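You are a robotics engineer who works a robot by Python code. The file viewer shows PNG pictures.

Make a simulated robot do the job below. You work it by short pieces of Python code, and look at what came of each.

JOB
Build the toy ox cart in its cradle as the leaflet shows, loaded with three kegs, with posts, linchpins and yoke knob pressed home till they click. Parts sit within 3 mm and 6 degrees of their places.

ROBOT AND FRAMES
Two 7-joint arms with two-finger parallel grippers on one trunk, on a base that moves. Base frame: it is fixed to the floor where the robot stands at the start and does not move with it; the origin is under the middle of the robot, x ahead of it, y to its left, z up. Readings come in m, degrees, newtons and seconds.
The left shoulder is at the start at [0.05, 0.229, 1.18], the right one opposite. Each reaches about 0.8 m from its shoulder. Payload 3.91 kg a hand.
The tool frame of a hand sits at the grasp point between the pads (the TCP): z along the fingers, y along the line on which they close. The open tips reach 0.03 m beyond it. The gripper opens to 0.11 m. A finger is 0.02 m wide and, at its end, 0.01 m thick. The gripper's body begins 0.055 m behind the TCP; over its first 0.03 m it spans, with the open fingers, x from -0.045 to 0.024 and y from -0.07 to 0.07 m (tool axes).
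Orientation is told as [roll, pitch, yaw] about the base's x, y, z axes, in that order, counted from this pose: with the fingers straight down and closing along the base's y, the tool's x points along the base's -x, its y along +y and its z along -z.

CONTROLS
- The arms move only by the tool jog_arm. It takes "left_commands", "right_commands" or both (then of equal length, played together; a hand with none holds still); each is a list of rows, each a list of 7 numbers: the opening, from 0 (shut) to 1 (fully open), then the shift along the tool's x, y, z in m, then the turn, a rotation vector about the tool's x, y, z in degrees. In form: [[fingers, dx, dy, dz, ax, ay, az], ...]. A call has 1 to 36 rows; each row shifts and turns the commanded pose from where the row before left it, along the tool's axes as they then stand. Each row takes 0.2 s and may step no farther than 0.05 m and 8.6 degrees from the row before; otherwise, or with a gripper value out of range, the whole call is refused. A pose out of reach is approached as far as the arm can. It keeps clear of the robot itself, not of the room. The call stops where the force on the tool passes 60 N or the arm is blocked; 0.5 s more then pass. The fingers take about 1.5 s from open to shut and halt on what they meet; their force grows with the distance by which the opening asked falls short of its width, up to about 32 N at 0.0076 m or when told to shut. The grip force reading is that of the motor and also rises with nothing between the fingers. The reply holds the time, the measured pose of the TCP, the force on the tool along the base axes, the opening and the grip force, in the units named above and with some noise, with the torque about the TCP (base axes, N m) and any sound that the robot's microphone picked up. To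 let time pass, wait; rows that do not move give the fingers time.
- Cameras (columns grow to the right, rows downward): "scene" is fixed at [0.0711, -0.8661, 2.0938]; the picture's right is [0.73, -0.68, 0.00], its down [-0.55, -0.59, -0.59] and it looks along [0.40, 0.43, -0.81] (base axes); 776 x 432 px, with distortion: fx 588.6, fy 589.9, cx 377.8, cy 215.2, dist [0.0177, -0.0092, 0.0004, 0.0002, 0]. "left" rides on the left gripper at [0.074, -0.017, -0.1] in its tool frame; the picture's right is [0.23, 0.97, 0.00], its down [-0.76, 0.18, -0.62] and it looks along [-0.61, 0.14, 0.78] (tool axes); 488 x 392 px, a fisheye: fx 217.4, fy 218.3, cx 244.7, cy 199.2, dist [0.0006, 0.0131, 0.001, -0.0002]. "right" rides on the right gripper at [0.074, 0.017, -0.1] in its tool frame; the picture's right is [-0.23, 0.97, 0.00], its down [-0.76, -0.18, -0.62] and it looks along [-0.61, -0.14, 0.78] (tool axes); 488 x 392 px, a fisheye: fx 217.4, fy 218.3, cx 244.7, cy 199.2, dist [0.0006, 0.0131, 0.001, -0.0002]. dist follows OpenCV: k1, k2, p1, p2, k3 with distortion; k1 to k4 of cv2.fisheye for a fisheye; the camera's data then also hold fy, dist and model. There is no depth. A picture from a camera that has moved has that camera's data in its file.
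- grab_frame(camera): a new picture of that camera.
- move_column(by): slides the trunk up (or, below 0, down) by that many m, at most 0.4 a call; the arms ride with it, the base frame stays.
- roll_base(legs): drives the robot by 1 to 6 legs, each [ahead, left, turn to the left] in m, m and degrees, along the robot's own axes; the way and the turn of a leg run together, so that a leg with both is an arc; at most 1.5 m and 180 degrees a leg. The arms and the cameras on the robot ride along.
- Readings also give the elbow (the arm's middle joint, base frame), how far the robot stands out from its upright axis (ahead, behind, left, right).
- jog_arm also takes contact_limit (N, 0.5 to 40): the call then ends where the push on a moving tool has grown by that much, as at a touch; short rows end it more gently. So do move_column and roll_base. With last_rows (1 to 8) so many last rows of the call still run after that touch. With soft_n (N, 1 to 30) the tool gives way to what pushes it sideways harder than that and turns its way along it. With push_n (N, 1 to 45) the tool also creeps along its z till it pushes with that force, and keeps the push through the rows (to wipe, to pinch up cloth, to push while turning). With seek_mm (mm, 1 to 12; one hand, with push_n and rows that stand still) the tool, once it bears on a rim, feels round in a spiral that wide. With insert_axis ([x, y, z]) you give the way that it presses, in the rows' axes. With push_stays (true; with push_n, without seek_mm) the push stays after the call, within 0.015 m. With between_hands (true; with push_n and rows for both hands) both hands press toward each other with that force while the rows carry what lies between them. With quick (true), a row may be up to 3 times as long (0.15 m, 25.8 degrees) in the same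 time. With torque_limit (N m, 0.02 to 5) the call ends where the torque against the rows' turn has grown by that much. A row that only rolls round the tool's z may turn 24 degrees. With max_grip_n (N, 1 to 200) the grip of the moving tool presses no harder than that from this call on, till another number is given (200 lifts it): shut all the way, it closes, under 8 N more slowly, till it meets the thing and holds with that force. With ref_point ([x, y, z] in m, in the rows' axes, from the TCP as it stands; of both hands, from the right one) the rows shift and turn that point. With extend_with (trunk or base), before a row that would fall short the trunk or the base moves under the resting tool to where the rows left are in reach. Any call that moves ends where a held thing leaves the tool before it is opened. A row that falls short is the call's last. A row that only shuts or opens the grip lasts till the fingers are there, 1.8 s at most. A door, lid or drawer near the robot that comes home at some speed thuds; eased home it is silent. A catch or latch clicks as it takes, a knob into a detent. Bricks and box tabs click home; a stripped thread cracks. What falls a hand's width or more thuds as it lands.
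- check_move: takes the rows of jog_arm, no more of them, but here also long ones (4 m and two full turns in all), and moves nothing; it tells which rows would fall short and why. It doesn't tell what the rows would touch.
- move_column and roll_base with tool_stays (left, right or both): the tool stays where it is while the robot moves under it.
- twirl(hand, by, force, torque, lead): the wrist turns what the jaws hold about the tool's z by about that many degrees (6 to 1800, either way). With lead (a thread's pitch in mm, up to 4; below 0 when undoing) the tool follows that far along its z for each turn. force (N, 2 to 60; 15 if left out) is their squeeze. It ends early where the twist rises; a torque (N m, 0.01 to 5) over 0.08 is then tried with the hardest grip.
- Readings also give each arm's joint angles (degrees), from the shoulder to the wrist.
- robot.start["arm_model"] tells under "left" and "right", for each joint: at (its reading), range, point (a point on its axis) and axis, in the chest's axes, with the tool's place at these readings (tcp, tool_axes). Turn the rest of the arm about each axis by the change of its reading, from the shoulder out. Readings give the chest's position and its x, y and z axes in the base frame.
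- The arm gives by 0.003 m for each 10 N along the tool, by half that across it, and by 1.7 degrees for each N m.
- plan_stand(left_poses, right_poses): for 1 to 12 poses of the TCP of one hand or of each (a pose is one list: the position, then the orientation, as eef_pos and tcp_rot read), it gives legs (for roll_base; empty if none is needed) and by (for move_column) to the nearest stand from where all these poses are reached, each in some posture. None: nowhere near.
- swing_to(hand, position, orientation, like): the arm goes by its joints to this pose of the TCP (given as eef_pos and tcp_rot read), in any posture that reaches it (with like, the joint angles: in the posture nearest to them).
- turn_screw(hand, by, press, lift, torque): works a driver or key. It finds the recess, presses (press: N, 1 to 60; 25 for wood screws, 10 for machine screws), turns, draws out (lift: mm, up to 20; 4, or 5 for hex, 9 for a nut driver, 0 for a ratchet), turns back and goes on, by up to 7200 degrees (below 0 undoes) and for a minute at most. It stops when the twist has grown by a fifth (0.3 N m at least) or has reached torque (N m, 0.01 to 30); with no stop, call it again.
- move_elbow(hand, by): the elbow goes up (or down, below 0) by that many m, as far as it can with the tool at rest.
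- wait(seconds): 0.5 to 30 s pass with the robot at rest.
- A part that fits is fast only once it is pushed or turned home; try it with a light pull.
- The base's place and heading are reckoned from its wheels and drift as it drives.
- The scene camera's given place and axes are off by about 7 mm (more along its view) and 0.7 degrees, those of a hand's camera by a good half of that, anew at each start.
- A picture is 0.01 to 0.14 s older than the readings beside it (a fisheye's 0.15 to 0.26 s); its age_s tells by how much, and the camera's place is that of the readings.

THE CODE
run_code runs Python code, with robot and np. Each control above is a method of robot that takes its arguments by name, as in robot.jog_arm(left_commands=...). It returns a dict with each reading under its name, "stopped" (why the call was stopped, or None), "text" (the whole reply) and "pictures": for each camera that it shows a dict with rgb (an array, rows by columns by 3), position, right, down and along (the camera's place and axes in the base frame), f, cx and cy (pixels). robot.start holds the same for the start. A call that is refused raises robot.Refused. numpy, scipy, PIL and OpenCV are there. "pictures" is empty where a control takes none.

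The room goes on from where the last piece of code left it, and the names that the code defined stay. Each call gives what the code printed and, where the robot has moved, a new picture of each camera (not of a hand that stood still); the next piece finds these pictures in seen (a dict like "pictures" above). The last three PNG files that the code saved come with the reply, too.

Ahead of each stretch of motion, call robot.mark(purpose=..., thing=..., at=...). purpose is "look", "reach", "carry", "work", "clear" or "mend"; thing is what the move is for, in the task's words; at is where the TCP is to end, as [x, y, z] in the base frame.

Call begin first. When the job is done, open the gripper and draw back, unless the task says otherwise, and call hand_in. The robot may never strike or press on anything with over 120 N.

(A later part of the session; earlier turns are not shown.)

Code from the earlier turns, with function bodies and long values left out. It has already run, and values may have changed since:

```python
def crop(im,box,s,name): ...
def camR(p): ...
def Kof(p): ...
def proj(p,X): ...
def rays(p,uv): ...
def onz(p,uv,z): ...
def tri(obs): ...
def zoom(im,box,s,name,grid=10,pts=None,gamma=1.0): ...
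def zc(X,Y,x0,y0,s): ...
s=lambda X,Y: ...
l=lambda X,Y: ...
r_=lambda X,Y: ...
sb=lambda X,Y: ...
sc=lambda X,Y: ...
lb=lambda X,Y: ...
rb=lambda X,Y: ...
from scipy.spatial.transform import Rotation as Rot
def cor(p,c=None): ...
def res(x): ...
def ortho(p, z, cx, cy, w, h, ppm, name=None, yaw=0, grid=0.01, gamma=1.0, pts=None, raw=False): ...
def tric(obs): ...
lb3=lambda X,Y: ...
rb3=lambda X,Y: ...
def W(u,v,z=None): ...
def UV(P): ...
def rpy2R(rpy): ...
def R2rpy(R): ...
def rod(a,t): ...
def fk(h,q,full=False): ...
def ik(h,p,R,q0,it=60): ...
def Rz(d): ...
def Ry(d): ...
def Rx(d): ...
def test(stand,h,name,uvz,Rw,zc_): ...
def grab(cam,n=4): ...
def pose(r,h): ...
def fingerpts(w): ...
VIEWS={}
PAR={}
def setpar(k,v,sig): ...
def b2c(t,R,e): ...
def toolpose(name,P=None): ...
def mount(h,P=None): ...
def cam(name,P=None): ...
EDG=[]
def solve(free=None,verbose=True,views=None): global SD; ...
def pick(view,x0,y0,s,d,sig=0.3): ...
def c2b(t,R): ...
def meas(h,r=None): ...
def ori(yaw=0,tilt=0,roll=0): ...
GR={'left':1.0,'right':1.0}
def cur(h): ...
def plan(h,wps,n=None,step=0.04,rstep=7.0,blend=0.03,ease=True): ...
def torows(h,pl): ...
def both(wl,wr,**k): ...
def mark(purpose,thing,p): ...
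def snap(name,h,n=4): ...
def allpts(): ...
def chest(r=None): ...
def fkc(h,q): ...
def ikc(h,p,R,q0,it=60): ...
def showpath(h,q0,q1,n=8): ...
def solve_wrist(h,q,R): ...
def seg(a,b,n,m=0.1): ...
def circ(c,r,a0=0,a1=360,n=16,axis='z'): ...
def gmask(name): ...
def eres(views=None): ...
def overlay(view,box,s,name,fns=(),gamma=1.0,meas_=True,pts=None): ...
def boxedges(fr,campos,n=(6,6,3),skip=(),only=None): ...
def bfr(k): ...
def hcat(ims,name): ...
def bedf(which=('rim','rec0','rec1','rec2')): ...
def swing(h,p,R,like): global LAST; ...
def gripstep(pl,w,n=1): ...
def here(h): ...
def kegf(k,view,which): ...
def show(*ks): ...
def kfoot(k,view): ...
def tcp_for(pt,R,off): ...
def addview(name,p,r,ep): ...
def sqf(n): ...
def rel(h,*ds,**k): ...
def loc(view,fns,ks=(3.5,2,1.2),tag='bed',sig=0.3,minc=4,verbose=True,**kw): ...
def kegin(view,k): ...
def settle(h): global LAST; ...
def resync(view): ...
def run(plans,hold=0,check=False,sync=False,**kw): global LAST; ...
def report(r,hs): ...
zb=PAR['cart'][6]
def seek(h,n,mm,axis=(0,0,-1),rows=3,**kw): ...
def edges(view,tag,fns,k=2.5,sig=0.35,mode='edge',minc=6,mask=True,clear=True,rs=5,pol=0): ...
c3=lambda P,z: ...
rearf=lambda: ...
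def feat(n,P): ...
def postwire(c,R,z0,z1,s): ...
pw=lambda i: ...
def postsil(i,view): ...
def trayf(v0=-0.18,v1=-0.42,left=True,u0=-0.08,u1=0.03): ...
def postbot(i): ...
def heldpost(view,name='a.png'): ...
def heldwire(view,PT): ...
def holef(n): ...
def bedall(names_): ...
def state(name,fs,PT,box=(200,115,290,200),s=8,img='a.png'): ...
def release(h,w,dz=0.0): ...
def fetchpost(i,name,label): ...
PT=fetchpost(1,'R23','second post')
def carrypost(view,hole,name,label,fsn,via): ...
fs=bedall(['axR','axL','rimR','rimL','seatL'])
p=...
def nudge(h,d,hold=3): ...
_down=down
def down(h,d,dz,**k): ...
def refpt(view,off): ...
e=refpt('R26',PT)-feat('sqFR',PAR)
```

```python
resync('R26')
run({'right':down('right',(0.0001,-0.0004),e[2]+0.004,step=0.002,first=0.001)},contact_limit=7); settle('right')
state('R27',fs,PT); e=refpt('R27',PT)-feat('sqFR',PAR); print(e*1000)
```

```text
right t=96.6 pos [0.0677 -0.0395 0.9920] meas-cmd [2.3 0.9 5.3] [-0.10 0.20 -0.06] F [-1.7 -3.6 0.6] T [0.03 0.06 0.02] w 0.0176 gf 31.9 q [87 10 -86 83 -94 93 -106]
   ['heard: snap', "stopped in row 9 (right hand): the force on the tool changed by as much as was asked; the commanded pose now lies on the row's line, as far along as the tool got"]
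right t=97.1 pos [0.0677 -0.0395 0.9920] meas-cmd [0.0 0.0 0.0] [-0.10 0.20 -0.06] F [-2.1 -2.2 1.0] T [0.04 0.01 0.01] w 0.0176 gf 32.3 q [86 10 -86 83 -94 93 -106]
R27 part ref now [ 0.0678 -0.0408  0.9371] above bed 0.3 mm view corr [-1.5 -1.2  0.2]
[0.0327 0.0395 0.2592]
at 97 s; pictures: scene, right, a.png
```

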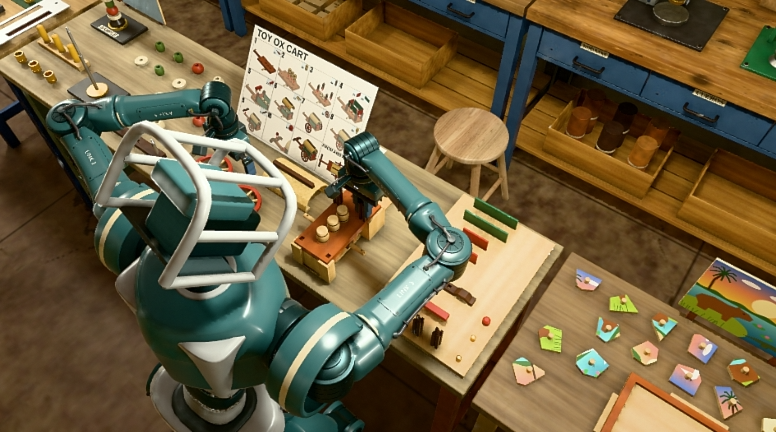

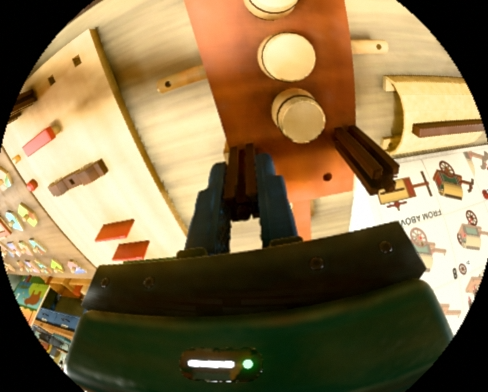

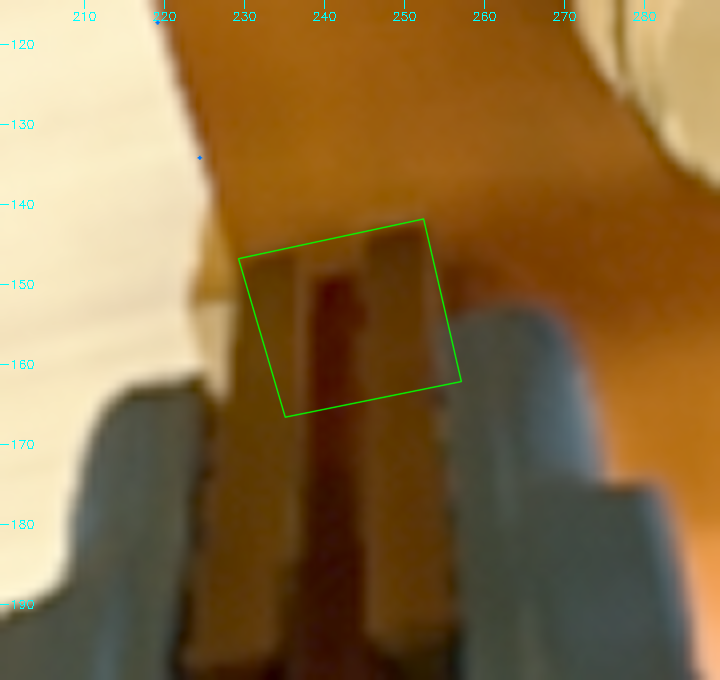

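```python
mark('clear','second post',cur('right')[0]+[0,0,0.07])
release('right',0.034)
PT=fetchpost(2,'R28','third post')
```

```text
right t=97.6 pos [0.0676 -0.0398 0.9920] meas-cmd [-0.2 -0.4 0.0] [-0.10 0.20 -0.06] F [-0.4 -0.7 0.2] T [0.02 -0.00 0.01] w 0.0345 gf 0.2 q [86 10 -86 83 -94 93 -106]
16 rows: every row is in reach
right t=102.1 pos [-0.0715 -0.2991 0.9197] meas-cmd [-1.8 0.5 -0.3] [-0.10 0.20 -0.06] F [-0.0 0.0 0.2] T [0.01 -0.00 -0.02] w 0.0173 gf 32.2 q [75 67 -90 133 -103 84 -112]
R28 posts 7 med 0.07 | R28 tray 20 med 0.09 | 
view_R28 [-0.0009  0.0003  0.0005  0.001   0.0001 -0.002 ] sd [0.1 0.2 0.3 1.6 1.7 1.1]
post shoulder in tool [0.0005 0.0011 0.052 ]
from the tray fit [-0.0031 -0.0005  0.052 ] tool [-0.0726 -0.299   0.9192] cmd [-0.0697 -0.2996  0.92  ]
at 102 s; pictures: scene, right, b.png, a.png
```

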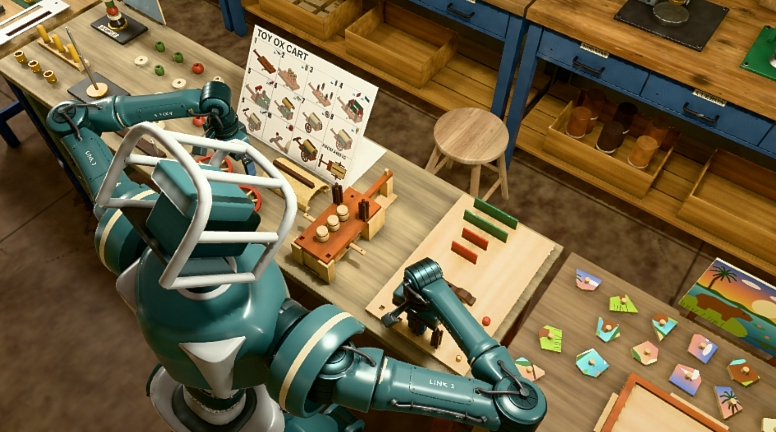

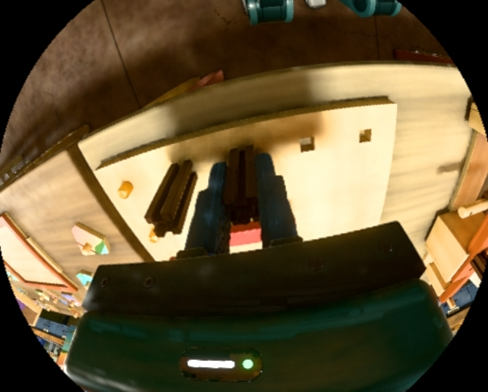

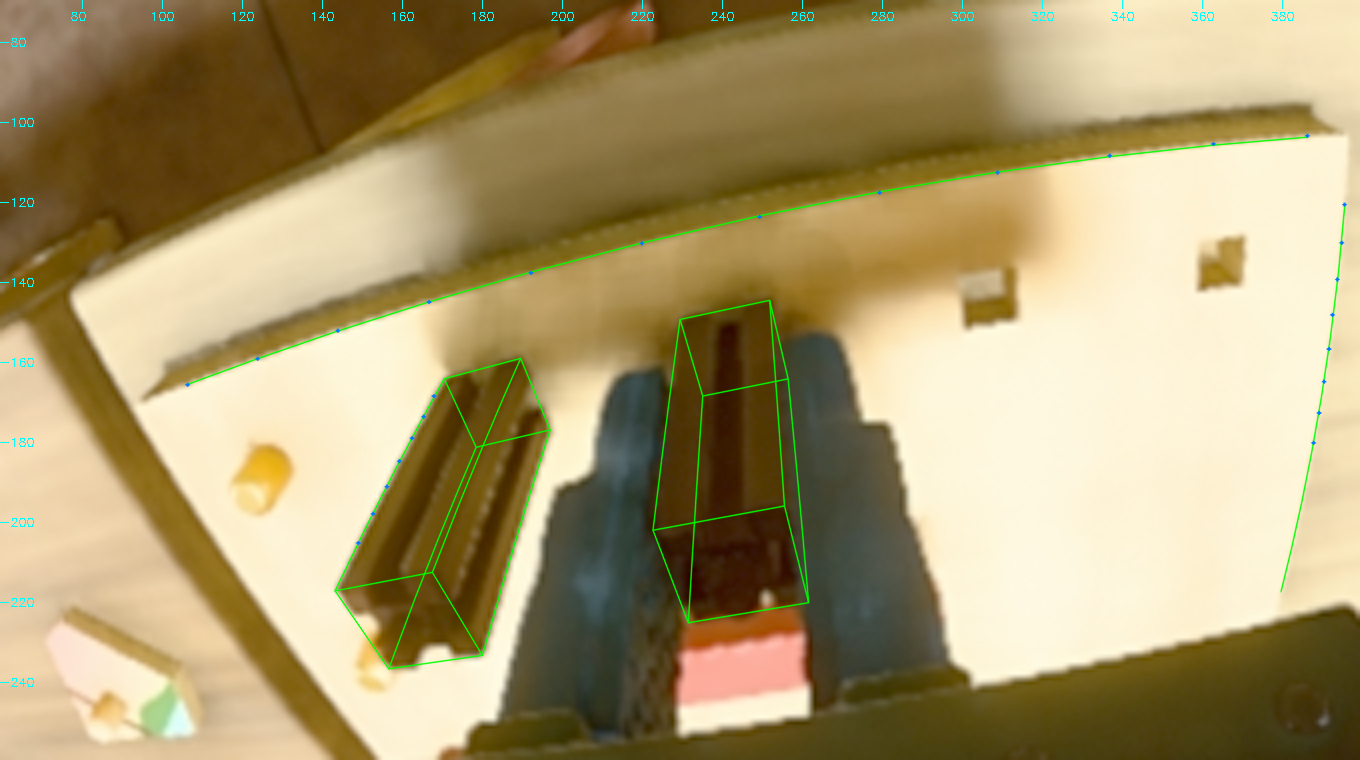

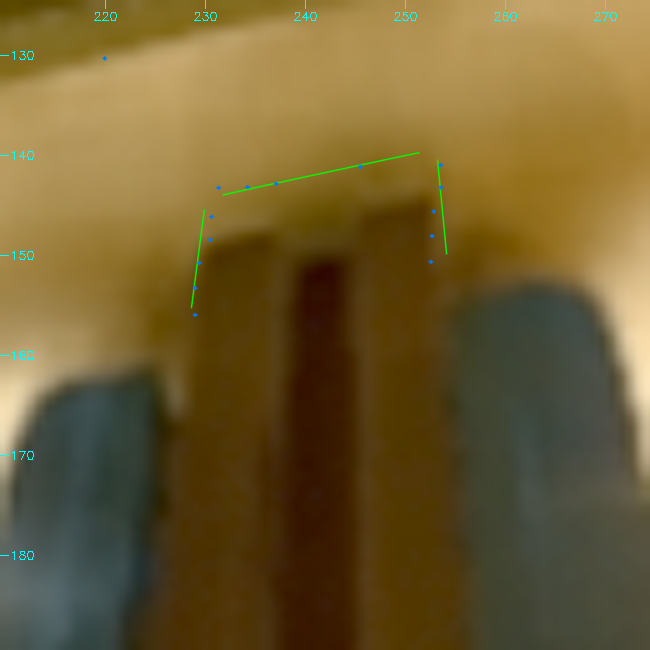

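```python
def heldpost(view,i,name='a.png'):
    t,R=toolpose(view); o0=R.T@(np.r_[PAR['po%d'%i][:2],PAR['ztray']]-t); z=o0[2]
    setpar('hp',[o0[0],0],[0.002,0.0005])
    def bot(P):
        t,R=toolpose(view,P); return t+seg([P['hp'][0]+0.009,P['hp'][1]-0.0075,z],[P['hp'][0]+0.009,P['hp'][1]+0.0075,z],8,0)[[0,1,2,5,6,7]]@R.T
    def side(sg):
        def f(P):
            t,R=toolpose(view,P); return t+seg([P['hp'][0]+0.009,P['hp'][1]+sg*0.0088,z-0.002],[P['hp'][0]+0.009,P['hp'][1]+sg*0.0088,z-0.018],5,0)@R.T
        return f
    for k in (2,1.5):
        edges(view,'held',[bot,side(1),side(-1)],k=k,mask=False,minc=3); solve(free=['hp'],views=[view],verbose=False)
    overlay(view,(210,125,275,190),8,name,[bot,side(1),side(-1)],gamma=0.6); EDG[:]=[e for e in EDG if e[5]!='held']
    o=np.r_[PAR['hp'],z]; print('post shoulder in tool',o,'from the tray fit',o0); return o
PT=heldpost('R28',2,'c.png')
def carrypost(view,hole,name,label,fsn,via):
    resync(view); t0=cur('right')[0]; tp=tcp_for(feat(hole,PAR)+[0,0,0.0155],ori(0),PT)
    pl=plan('right',[(t0+[0,0,0.11],),(via,),(tp+[0,0,via[2]-tp[2]-0.003],),(tp,)],blend=0.04)
    c=run({'right':pl},check=True); assert 'every row' in c['text']
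    mark('carry',label,tp); run({'right':pl},hold=4)
    snap(name,'right'); f=bedall(fsn); loc(name,f,ks=(3,1.5))
    e=refpt(name,PT)-feat(hole,PAR); print('error mm',np.round(e*1000,1),'rpy',R2rpy(toolpose(name)[1]))
    overlay(name,(110,40,400,230),5,'a.png',sqf(hole)+heldwire(name,PT)[:1],gamma=0.8)
    return f,e
fs,e=carrypost('R28','sqRL','R29','third post',['sqRR','axR','axL','rimL'],(-0.06,-0.15,1.06))
settle('right'); state('R30',fs,PT,img=None);
```

```text
post shoulder in tool [-0.003  -0.0001  0.052 ] from the tray fit [-0.0031 -0.0005  0.052 ]
15 rows: every row is in reach
right t=106.0 pos [-0.0694 0.0416 1.0040] meas-cmd [1.3 0.6 -0.3] [-0.10 0.20 -0.06] F [0.1 -0.4 -0.1] T [0.01 0.02 0.00] w 0.0173 gf 31.6 q [90 -2 -88 98 -90 92 -80]
R29 bed 22 med 0.19 | 
view corr [-0.6 -0.3 -1.3] [0.07 0.08 0.03] tool [-0.0695  0.041   1.0024]
error mm [ 1.1  0.1 13.6] rpy [-0.045   0.1907 -0.1133]
right t=106.5 pos [-0.0695 0.0416 1.0041] meas-cmd [1.2 0.7 -0.2] [-0.10 0.20 -0.06] F [-0.0 -0.2 -0.2] T [-0.01 -0.01 0.01] w 0.0173 gf 31.9 q [90 -2 -88 98 -90 92 -80]
R30 part ref now [-0.0668  0.0409  0.9506] above bed 13.8 mm view corr [-0.6 -0.3 -1.2]
at 107 s; pictures: scene, right, c.png, a.png
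```

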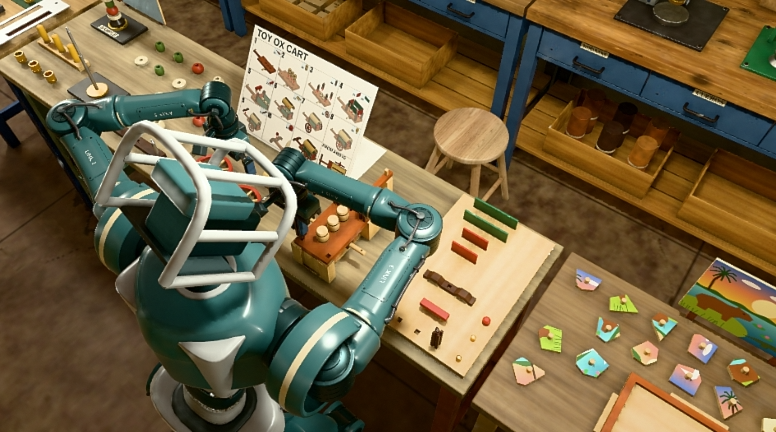

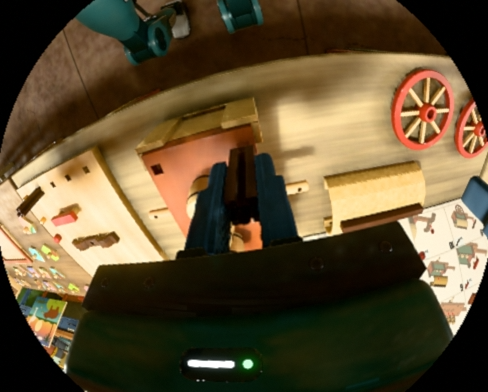

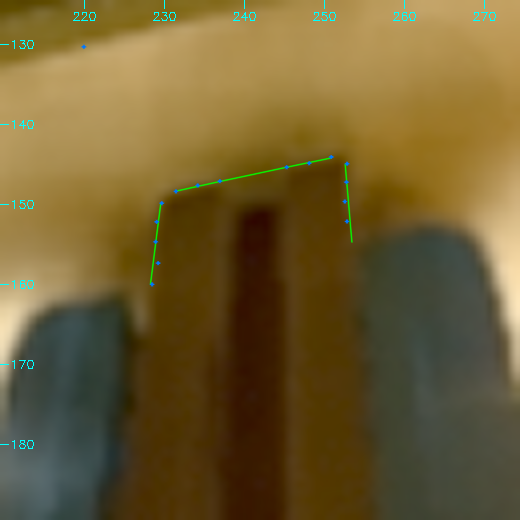

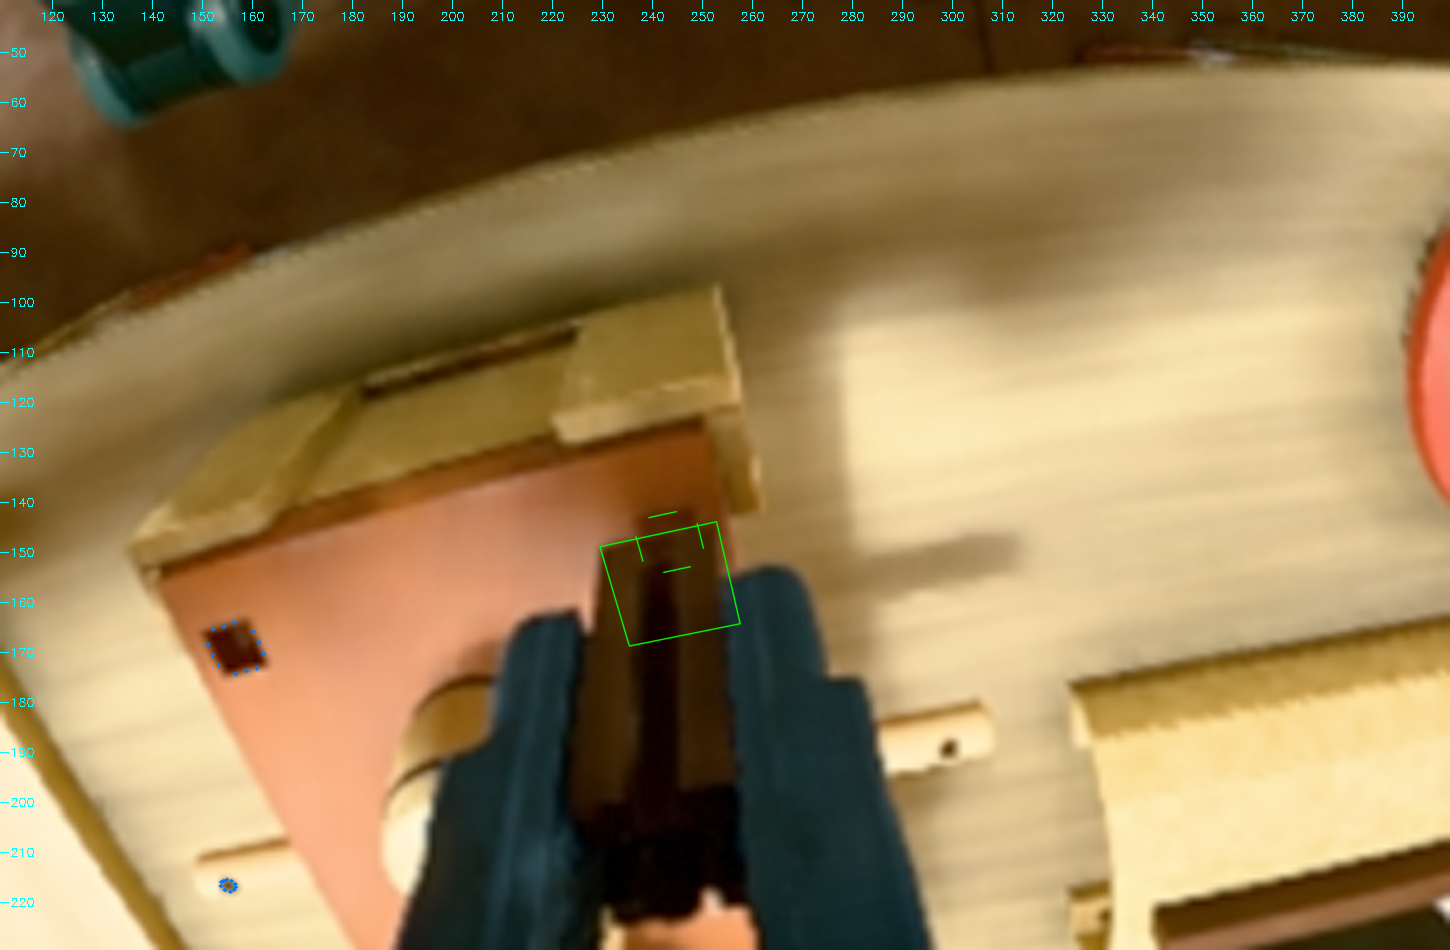

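```python
fs=bedall(['sqRR','axR','axL','rimR'])
def state(name,fs,PT,box=(200,115,290,200),s=8,img='a.png',new=True,extra=None):
    if new: snap(name,'right')
    loc(name,fs,ks=(3,1.5),verbose=False,mask=False)
    if extra: edges(name,'bed2',extra,k=1.5,mask=False,minc=3); solve(free=['view_'+name],views=[name],verbose=False)
    p=refpt(name,PT); eres([name])
    print(name,'part ref now',p,'above bed %.1f mm'%((p[2]-zb)*1000),'view corr',np.round(PAR['view_'+name][:3]*1000,1))
    if img: overlay(name,box,s,img,heldwire(name,PT)[:1],gamma=0.6)
    return p
e=state('R30',fs,PT,new=False,extra=bedall(['sqRLn']),img=None)-feat('sqRL',PAR); print(e*1000); resync('R30')
mark('work','third post',cur('right')[0]-e)
run({'right':down('right',(-e[0],-e[1]),e[2]+0.004,step=0.002,first=0.0005)},contact_limit=7); settle('right')
e=state('R31',fs,PT)-feat('sqRL',PAR); print(e*1000)
```

```text
R30 bed 37 med 0.19 | R30 bed2 3 med 0.33 | 
R30 part ref now [-0.0665  0.041   0.951 ] above bed 14.2 mm view corr [-0.4 -0.3 -0.7]
[ 1.2426  0.1526 14.2003]
right t=108.4 pos [-0.0701 0.0427 0.9994] meas-cmd [0.5 1.8 14.6] [-0.10 0.30 -0.06] F [-0.5 0.1 0.5] T [0.03 0.06 0.01] w 0.0173 gf 32.4 q [89 -2 -89 98 -90 92 -80]
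   ["stopped in row 7 (right hand): the force on the tool changed by as much as was asked; the commanded pose now lies on the row's line, as far along as the tool got"]
right t=108.9 pos [-0.0701 0.0427 0.9994] meas-cmd [0.0 0.0 0.0] [-0.10 0.30 -0.06] F [-0.7 0.7 -0.8] T [0.01 0.04 0.03] w 0.0173 gf 31.8 q [89 -2 -89 98 -90 91 -80]
R31 bed 38 med 0.16 | 
R31 part ref now [-0.0673  0.0408  0.9452] above bed 8.4 mm view corr [-0.6 -1.2 -0.7]
[ 0.4303 -0.0517  8.424 ]
at 109 s; pictures: scene, right, a.png
```

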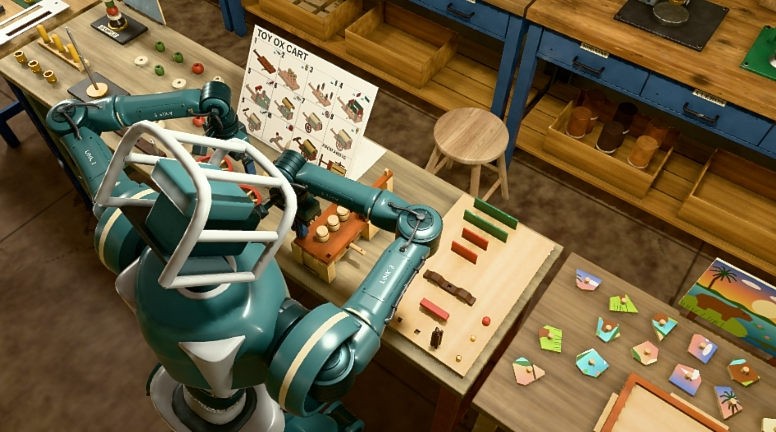

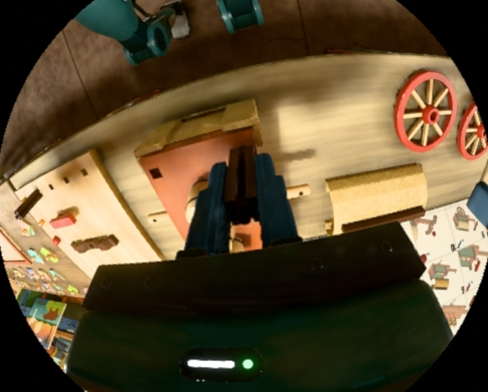

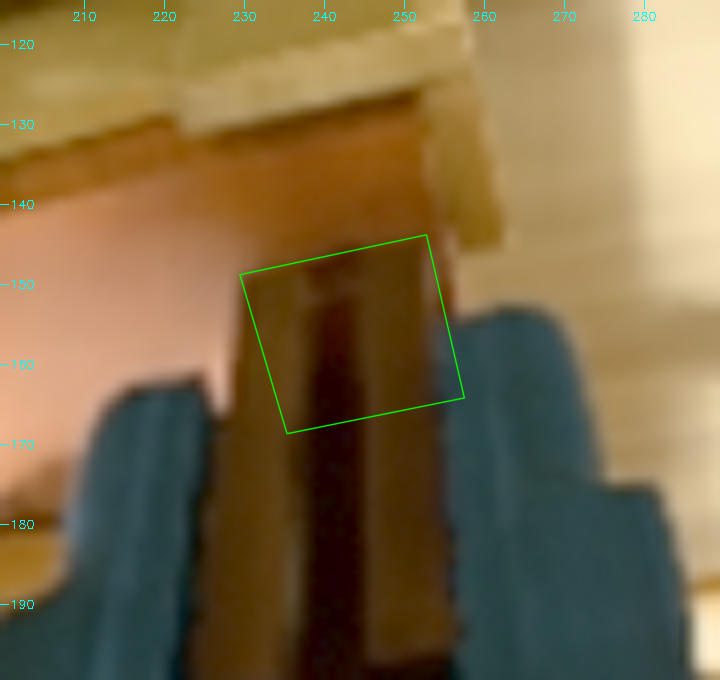

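```python
resync('R31')
run({'right':down('right',(-0.0006,0),e[2]+0.005,step=0.002,first=0.0)},contact_limit=10); settle('right')
e=state('R32',fs,PT)-feat('sqRL',PAR); print(e*1000)
```

```text
right t=111.4 pos [-0.0692 0.0406 0.9895] meas-cmd [1.5 -0.2 5.7] [-0.10 0.20 -0.06] F [-0.8 -0.3 1.1] T [0.04 -0.11 0.01] w 0.0173 gf 32.1 q [89 -2 -90 98 -91 91 -79]
   ['heard: snap', "stopped in row 8 (right hand): the force on the tool changed by as much as was asked; the commanded pose now lies on the row's line, as far along as the tool got"]
right t=111.9 pos [-0.0692 0.0406 0.9895] meas-cmd [0.0 0.0 0.0] [-0.10 0.20 -0.06] F [-0.4 0.4 -0.1] T [0.02 -0.06 0.00] w 0.0173 gf 31.5 q [89 -2 -90 98 -91 91 -79]
R32 bed 38 med 0.18 | 
R32 part ref now [-0.0677  0.041   0.9368] above bed -0.0 mm view corr [-0.9  0.5 -0.6]
[ 0.0974  0.1363 -0.0037]
at 112 s; pictures: scene, right, a.png
```

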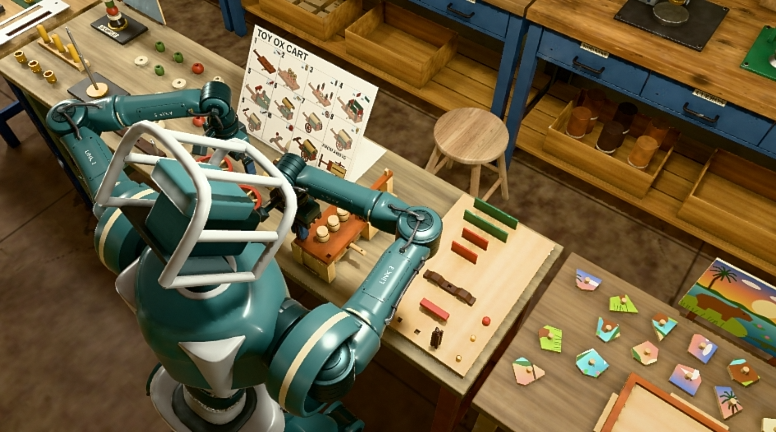

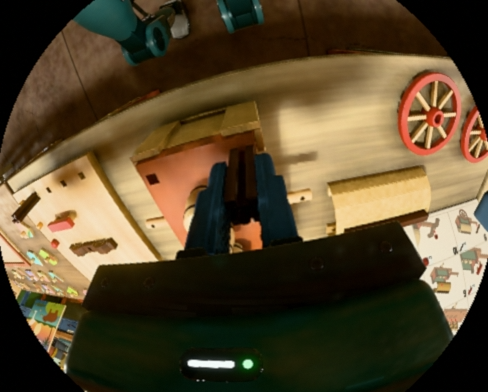

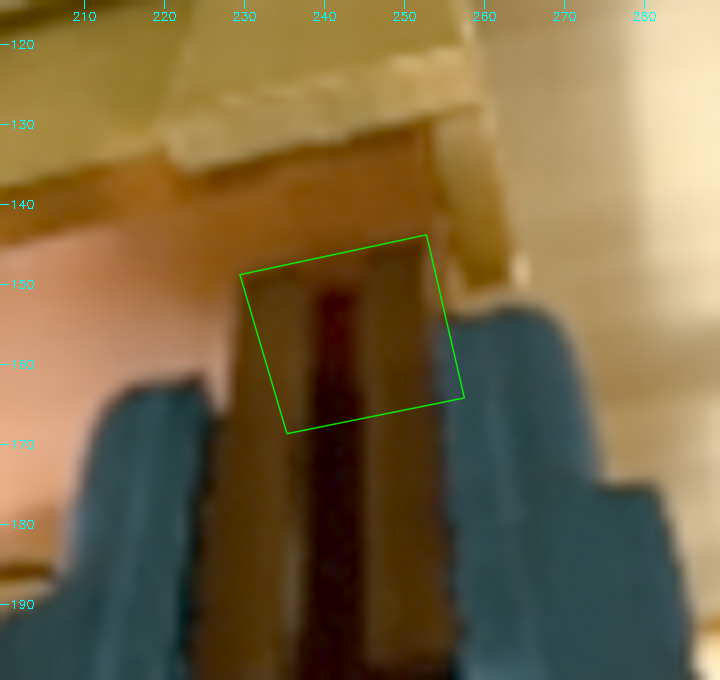

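```python
def trayhole(j):
    cs=[(-1,-1),(-1,1),(1,1),(1,-1)]
    return [lambda P,a=cs[i],b=cs[(i+1)%4]:np.r_[P['po%d'%j][:2],P['ztray']]+seg([*a,0],[*b,0],3,0.27)*0.0051 for i in range(4)]
def fetchpost(i,name,label):
    t0=cur('right')[0]; g=np.r_[PAR['po%d'%i][:2],0.92]+[0.0015,0,0]
    pl=plan('right',[(t0+[0,0,0.085],),((g[0]+0.01,g[1]+0.06,1.05),),(g+[0,0,0.085],ori(0)),(g,ori(0),0.034)],blend=0.035)
    c=run({'right':gripstep(pl,0)},check=True)
    assert 'every row' in c['text']
    mark('reach',label,g); run({'right':gripstep(pl,0.0)},hold=2,max_grip_n=200)
    snap(name,'right')
    for k in (3,1.5):
        edges(name,'tray',trayf(u1=-0.02)+sum([trayhole(j) for j in range(i)],[]),k=k,sig=0.4)
        solve(free=['view_'+name],views=[name],verbose=False)
    eres([name]); show('view_'+name)
    overlay(name,(100,70,440,260),4,'b.png',sum([pw(j) for j in range(i,4)],[])+trayf(),gamma=0.6)
    return heldpost(name,i)
mark('clear','third post',cur('right')[0]+[0,0,0.07])
release('right',0.034)
PT=fetchpost(3,'R33','fourth post')
```

```text
right t=112.5 pos [-0.0692 0.0405 0.9895] meas-cmd [-0.0 -0.1 0.0] [-0.10 0.20 -0.06] F [0.2 0.0 -0.0] T [0.01 -0.01 0.03] w 0.0345 gf 0.1 q [89 -2 -90 98 -91 91 -79]
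18 rows: every row is in reach
right t=117.4 pos [-0.0702 -0.3513 0.9197] meas-cmd [-2.1 -1.6 -0.3] [0.10 0.30 -0.16] F [-1.1 2.3 0.0] T [0.11 0.05 0.00] w 0.0177 gf 31.9 q [70 76 -84 131 -103 82 -124]
R33 tray 56 med 0.26 | 
view_R33 [-0.0008  0.0009  0.0013  0.0017  0.0002 -0.0009] sd [0.2 0.2 0.4 1.5 1.7 0.9]
post shoulder in tool [-0.0018 -0.0002  0.0532] from the tray fit [-0.0017  0.0003  0.0532]
at 117 s; pictures: scene, right, b.png, a.png
```

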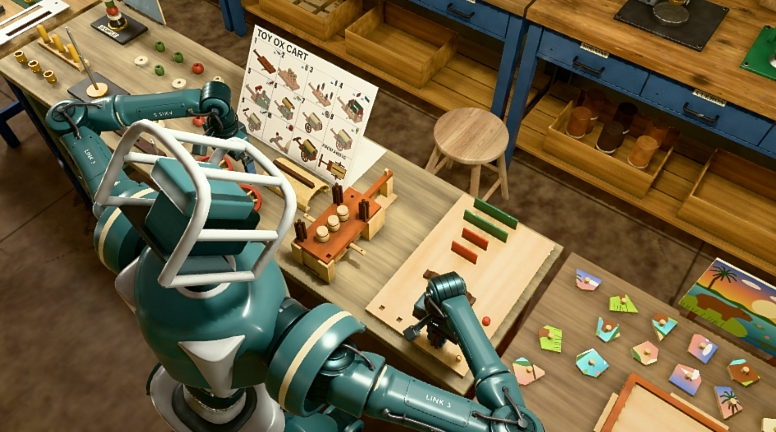

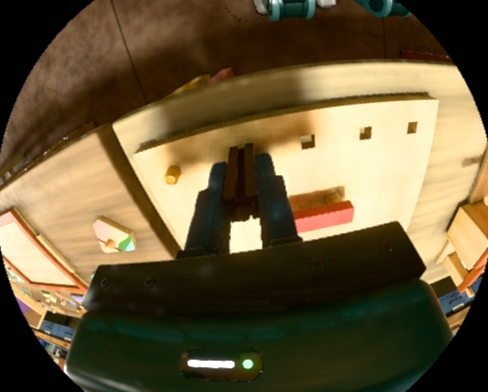

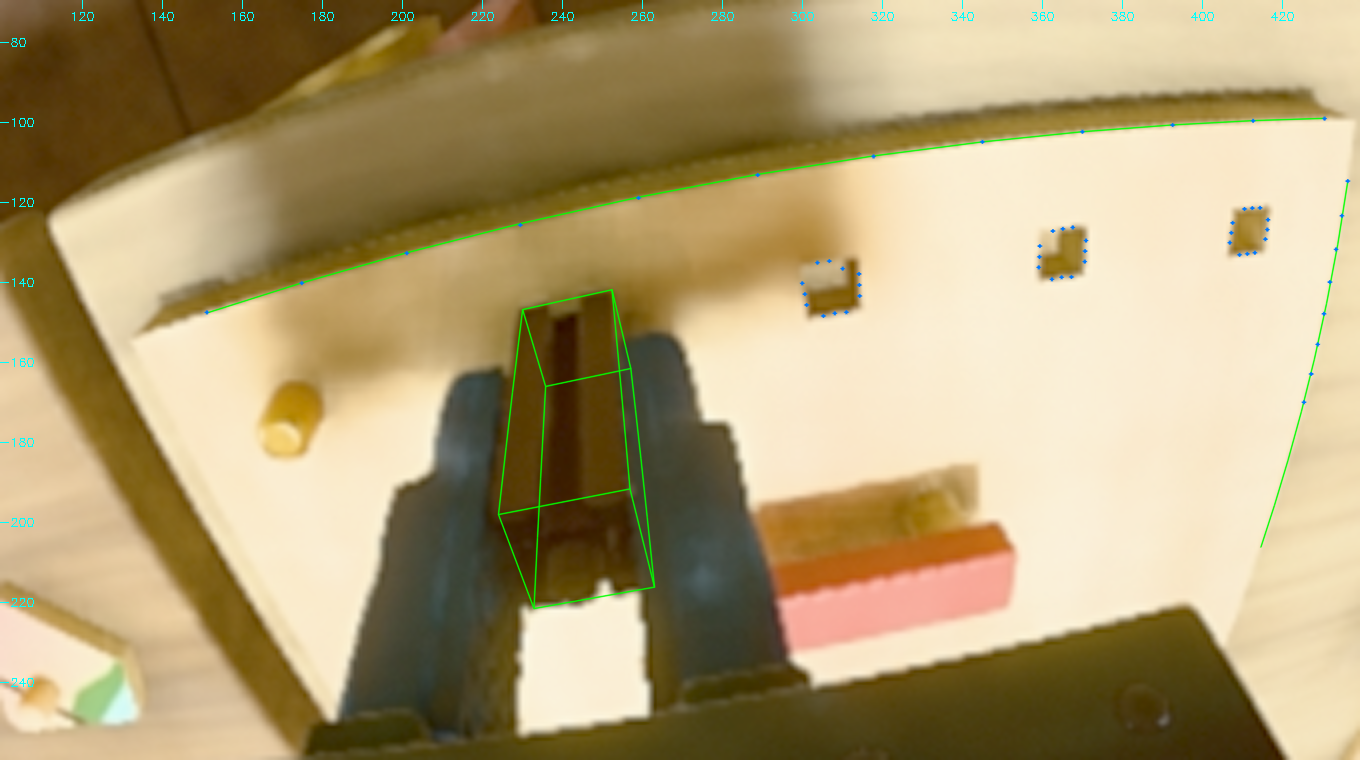

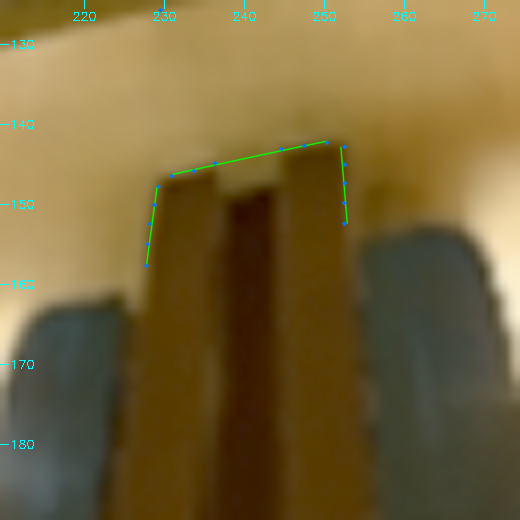

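```python
def ipost(n,view,nz=7):
    fr=lambda P:(feat(n,P)+[0,0,0.0295],np.eye(3),np.array([0.0088,0.0088,0.0295]))
    return boxedges(fr,cam(view)['position'],(0,0,nz),only='sil')
fs,e=carrypost('R33','sqRR','R34','fourth post',['axR','axL','rimR'],(-0.06,-0.17,1.06))
fs=bedall(['axR','axL'])+[lambda P:seg([-0.078,-P['bedim'][2],P['cart'][6]],[-0.068,-P['bedim'][2],P['cart'][6]],3)]+ipost('sqRL','R34')
e=state('R34',fs,PT,new=False,extra=bedall(['sqRRn']),box=(140,90,410,230),s=5)-feat('sqRR',PAR); print(e*1000)
```

```text
15 rows: every row is in reach
right t=121.3 pos [-0.0677 -0.0417 1.0045] meas-cmd [1.9 -1.0 -1.1] [-0.10 0.10 -0.16] F [0.2 0.1 -0.2] T [-0.02 -0.01 0.00] w 0.0177 gf 32.4 q [87 13 -86 112 -91 95 -80]
R34 bed 10 med 0.18 | 
view corr [ 1.4 -0.6 -4.3] [-0.1   0.03 -0.04] tool [-0.0664 -0.0423  0.9995]
error mm [ 3.  -1.8  9.4] rpy [-0.1819  0.1365 -0.1934]
R34 bed 29 med 0.21 | R34 bed2 3 med 0.09 | 
R34 part ref now [-0.0665 -0.0417  0.9501] above bed 13.3 mm view corr [-0.4  0.2 -0.4]
[ 1.2144 -0.8833 13.284 ]
at 121 s; pictures: scene, right, a.png
```

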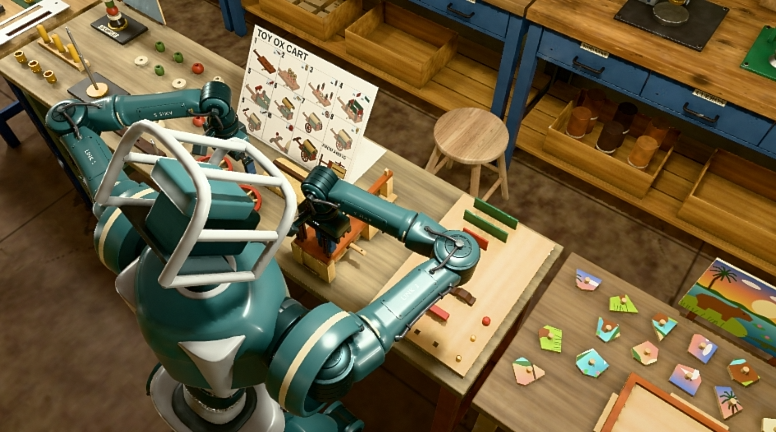

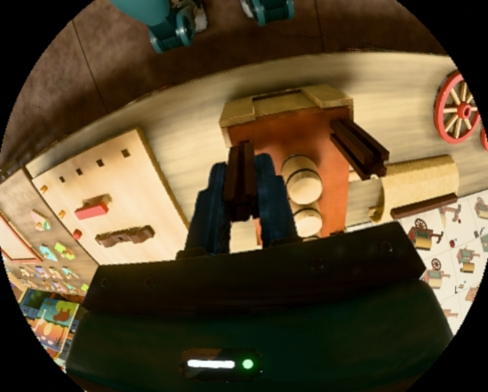

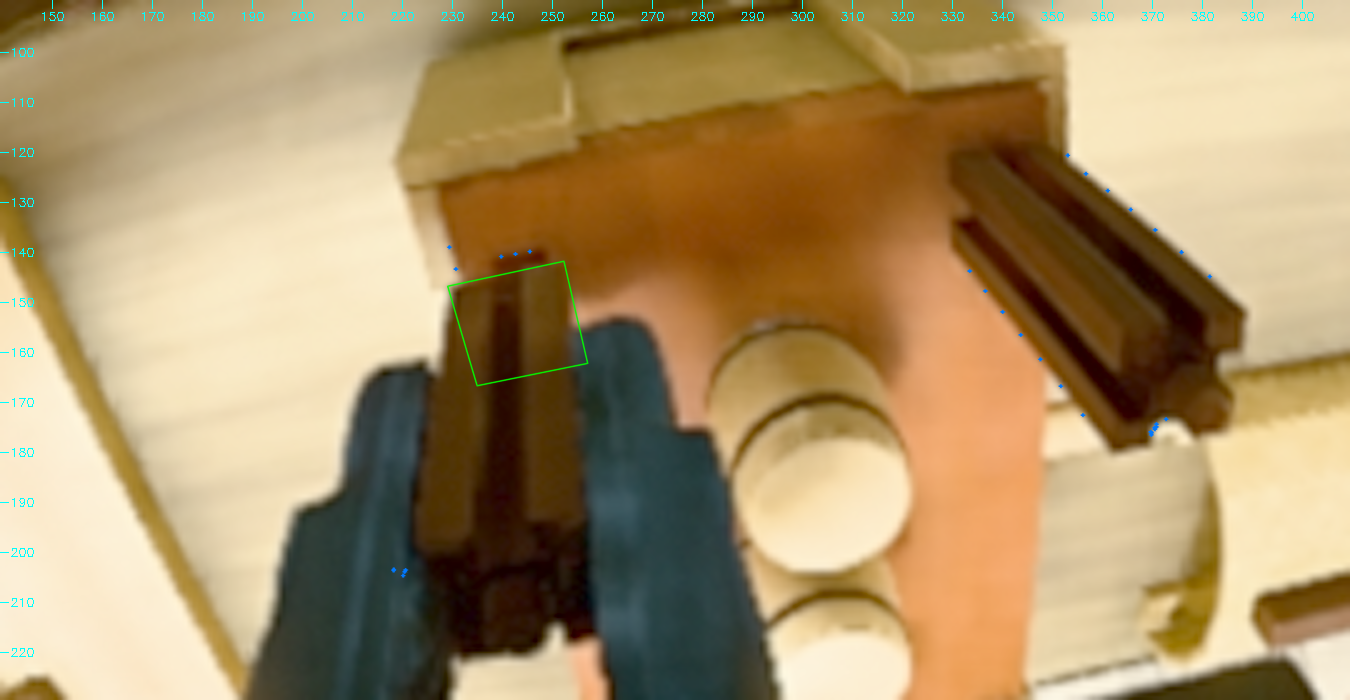

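```python
rimseg=lambda sg,u0,u1,n=5:[lambda P:seg([u0,sg*P['bedim'][2],P['cart'][6]],[u1,sg*P['bedim'][2],P['cart'][6]],n,0)]
fs=rimseg(-1,-0.079,-0.071,3)+rimseg(1,0.0,0.05)+ipost('sqRL','R34')
e=state('R34',fs,PT,new=False,extra=bedall(['sqRRn']),img=None)-feat('sqRR',PAR); print(e*1000); resync('R34')
mark('work','fourth post',cur('right')[0]-e)
run({'right':down('right',(-e[0]-0.0003,-e[1]*0.7),e[2]+0.005,step=0.002,first=0.0)},contact_limit=10); settle('right')
e=state('R35',fs,PT)-feat('sqRR',PAR); print(e*1000)
```

```text
R34 bed 22 med 0.10 | R34 bed2 3 med 0.15 | 
R34 part ref now [-0.0664 -0.0417  0.9499] above bed 13.1 mm view corr [-0.2  0.2 -0.6]
[ 1.3794 -0.8421 13.0574]
right t=123.4 pos [-0.0688 -0.0410 0.9990] meas-cmd [0.9 -0.1 13.9] [-0.10 0.10 -0.16] F [0.7 -0.7 0.3] T [0.02 0.02 -0.01] w 0.0177 gf 32.1 q [87 13 -86 112 -92 94 -80]
   ["stopped in row 8 (right hand): the force on the tool changed by as much as was asked; the commanded pose now lies on the row's line, as far along as the tool got"]
right t=123.9 pos [-0.0688 -0.0411 0.9991] meas-cmd [-0.0 -0.1 0.1] [-0.10 0.10 -0.16] F [-0.2 -0.1 -0.2] T [-0.02 0.01 0.04] w 0.0177 gf 32.3 q [87 13 -86 112 -92 94 -80]
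R35 bed 22 med 0.15 | 
R35 part ref now [-0.0671 -0.0407  0.9445] above bed 7.7 mm view corr [-0.1 -0.2 -0.4]
[0.6624 0.1987 7.728 ]
at 124 s; pictures: scene, right, a.png
```

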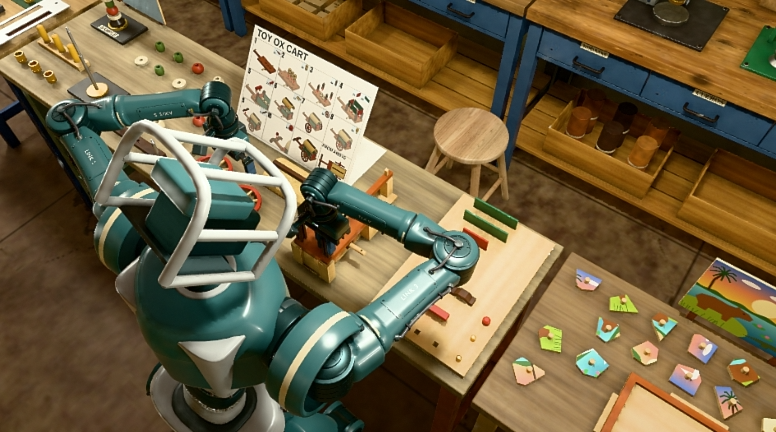

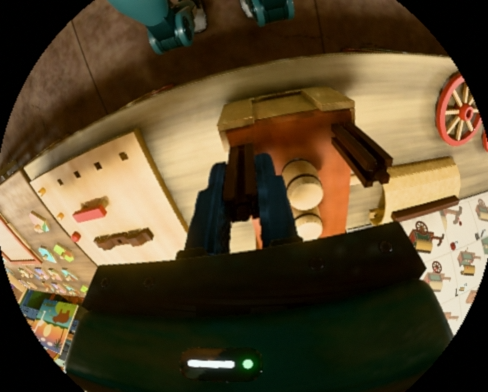

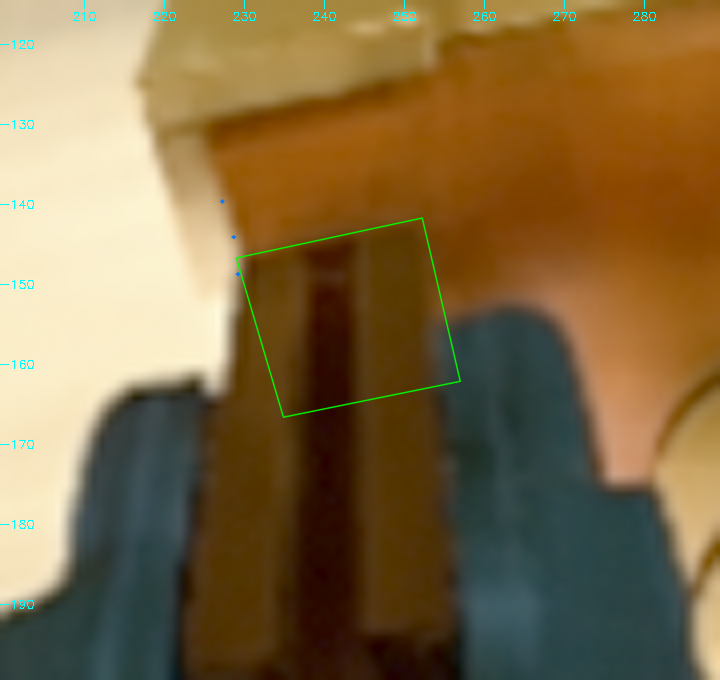

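```python
resync('R35')
run({'right':down('right',(-0.0009,-0.0001),e[2]+0.006,step=0.002,first=0.0)},contact_limit=10); settle('right')
e=state('R36',fs,PT)-feat('sqRR',PAR); print(e*1000)
```

```text
right t=126.2 pos [-0.0705 -0.0407 0.9913] meas-cmd [-0.9 -0.1 7.2] [-0.10 0.10 -0.16] F [0.1 0.7 0.5] T [0.00 -0.03 -0.03] w 0.0177 gf 31.8 q [86 13 -87 112 -93 94 -80]
   ['heard: snap', "stopped in row 8 (right hand): the force on the tool changed by as much as was asked; the commanded pose now lies on the row's line, as far along as the tool got"]
right t=126.7 pos [-0.0705 -0.0407 0.9913] meas-cmd [0.0 0.0 0.0] [-0.10 0.10 -0.16] F [0.1 -0.5 -0.2] T [-0.01 -0.02 -0.04] w 0.0177 gf 32.1 q [86 13 -87 112 -93 94 -80]
R36 bed 21 med 0.10 | 
R36 part ref now [-0.067  -0.0406  0.9366] above bed -0.3 mm view corr [ 0.8 -0.1 -0.8]
[ 0.7199  0.2802 -0.2501]
at 127 s; pictures: scene, right, a.png
```

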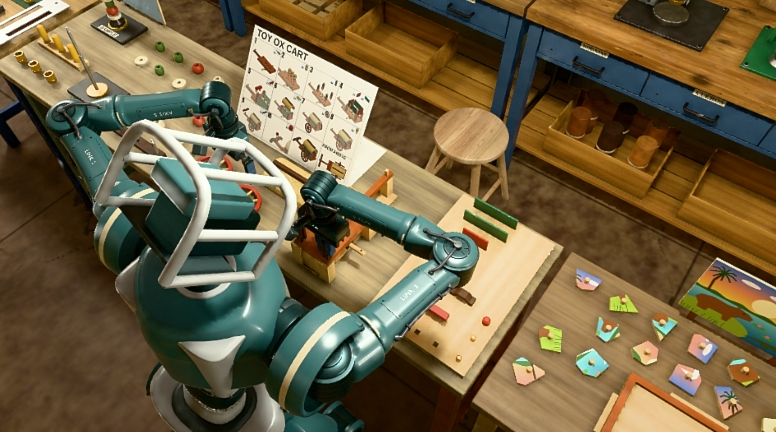

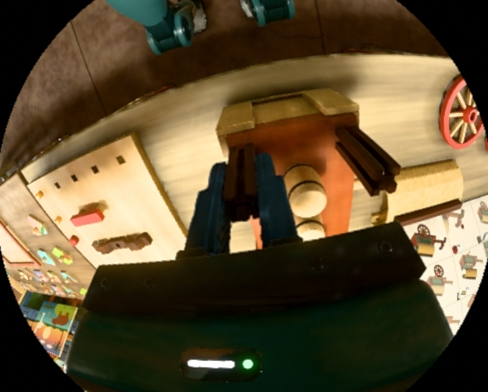

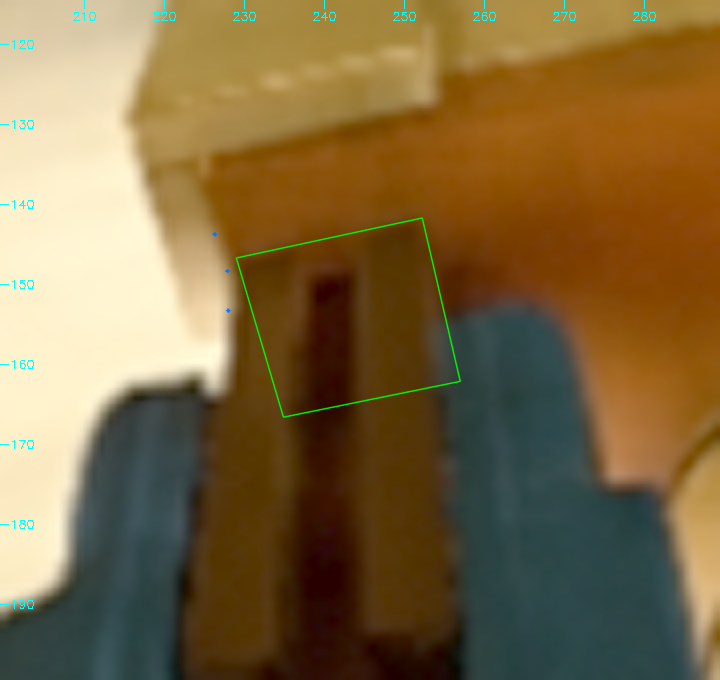

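```python
resync('R36')
mark('clear','fourth post',cur('right')[0]+[0,0,0.07])
release('right',0.034)
ztop=PAR['ztray'][0]+PAR['bdim'][3]; print(PAR['bdim'],ztop)
def toboard(k,name,label,others,via=None,lift=0.075):
    t0=cur('right')[0]; g=np.r_[PAR['bd_'+k][:2],ztop-0.015+0.027]
    w=[(t0+[0,0,lift],)] if lift else []
    pl=plan('right',w+[(via if via is not None else (g[0]-0.06,-0.2,1.05),ori(-75)),(g+[0,0,0.065],ori(-90),0.028),(g,ori(-90),0.028)],blend=0.03)
    c=run({'right':pl},check=True); assert 'every row' in c['text']
    mark('reach',label,g); run({'right':pl},hold=3)
    snap(name,'right'); locboard(name,[k]+others)
    e=toolpose(name)[0]-g; print('error mm',np.round(e*1000,1),'rpy',R2rpy(toolpose(name)[1]))
    return e
def locboard(name,bs,img='a.png'):
    for kk in (4,2,1.5):
        edges(name,'boards',sum([boxedges(bfr(b),cam(name)['position'],(2,9,4),only='sil') for b in bs],[]),k=kk,sig=0.4,minc=10); solve(free=['view_'+name],views=[name],verbose=False)
    eres([name]); show('view_'+name)
    overlay(name,(60,0,440,260),3.8,img,sum([boxedges(bfr(b),cam(name)['position'],(2,9,4)) for b in bs],[]),meas_=True)
e=toboard('r1','R37','first red board',['r2','g1'])
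```

```text
right t=127.2 pos [-0.0706 -0.0406 0.9913] meas-cmd [-1.9 -0.3 1.5] [-0.10 0.10 -0.16] F [0.0 -0.2 -0.2] T [-0.00 -0.03 0.03] w 0.0346 gf 0.1 q [86 13 -87 112 -93 93 -80]
[0.0693 0.1229 0.005  0.0357] 0.902876274995883
20 rows: every row is in reach
right t=131.9 pos [0.1648 -0.2759 0.9170] meas-cmd [0.2 -0.5 2.1] [-0.20 0.10 0.04] F [-0.2 0.1 0.0] T [-0.00 -0.01 -0.02] w 0.0285 gf 0.1 q [79 35 -86 73 -98 85 -51]
R37 boards 80 med 0.33 | 
view_R37 [-0.0009 -0.0011 -0.0009 -0.0011 -0.0027  0.0033] sd [0.1 0.1 0.2 1.6 1.3 1. ]
error mm [-0.4 -1.8  0.4] rpy [  0.0915  -0.2289 -89.768 ]
at 132 s; pictures: scene, right, a.png
```

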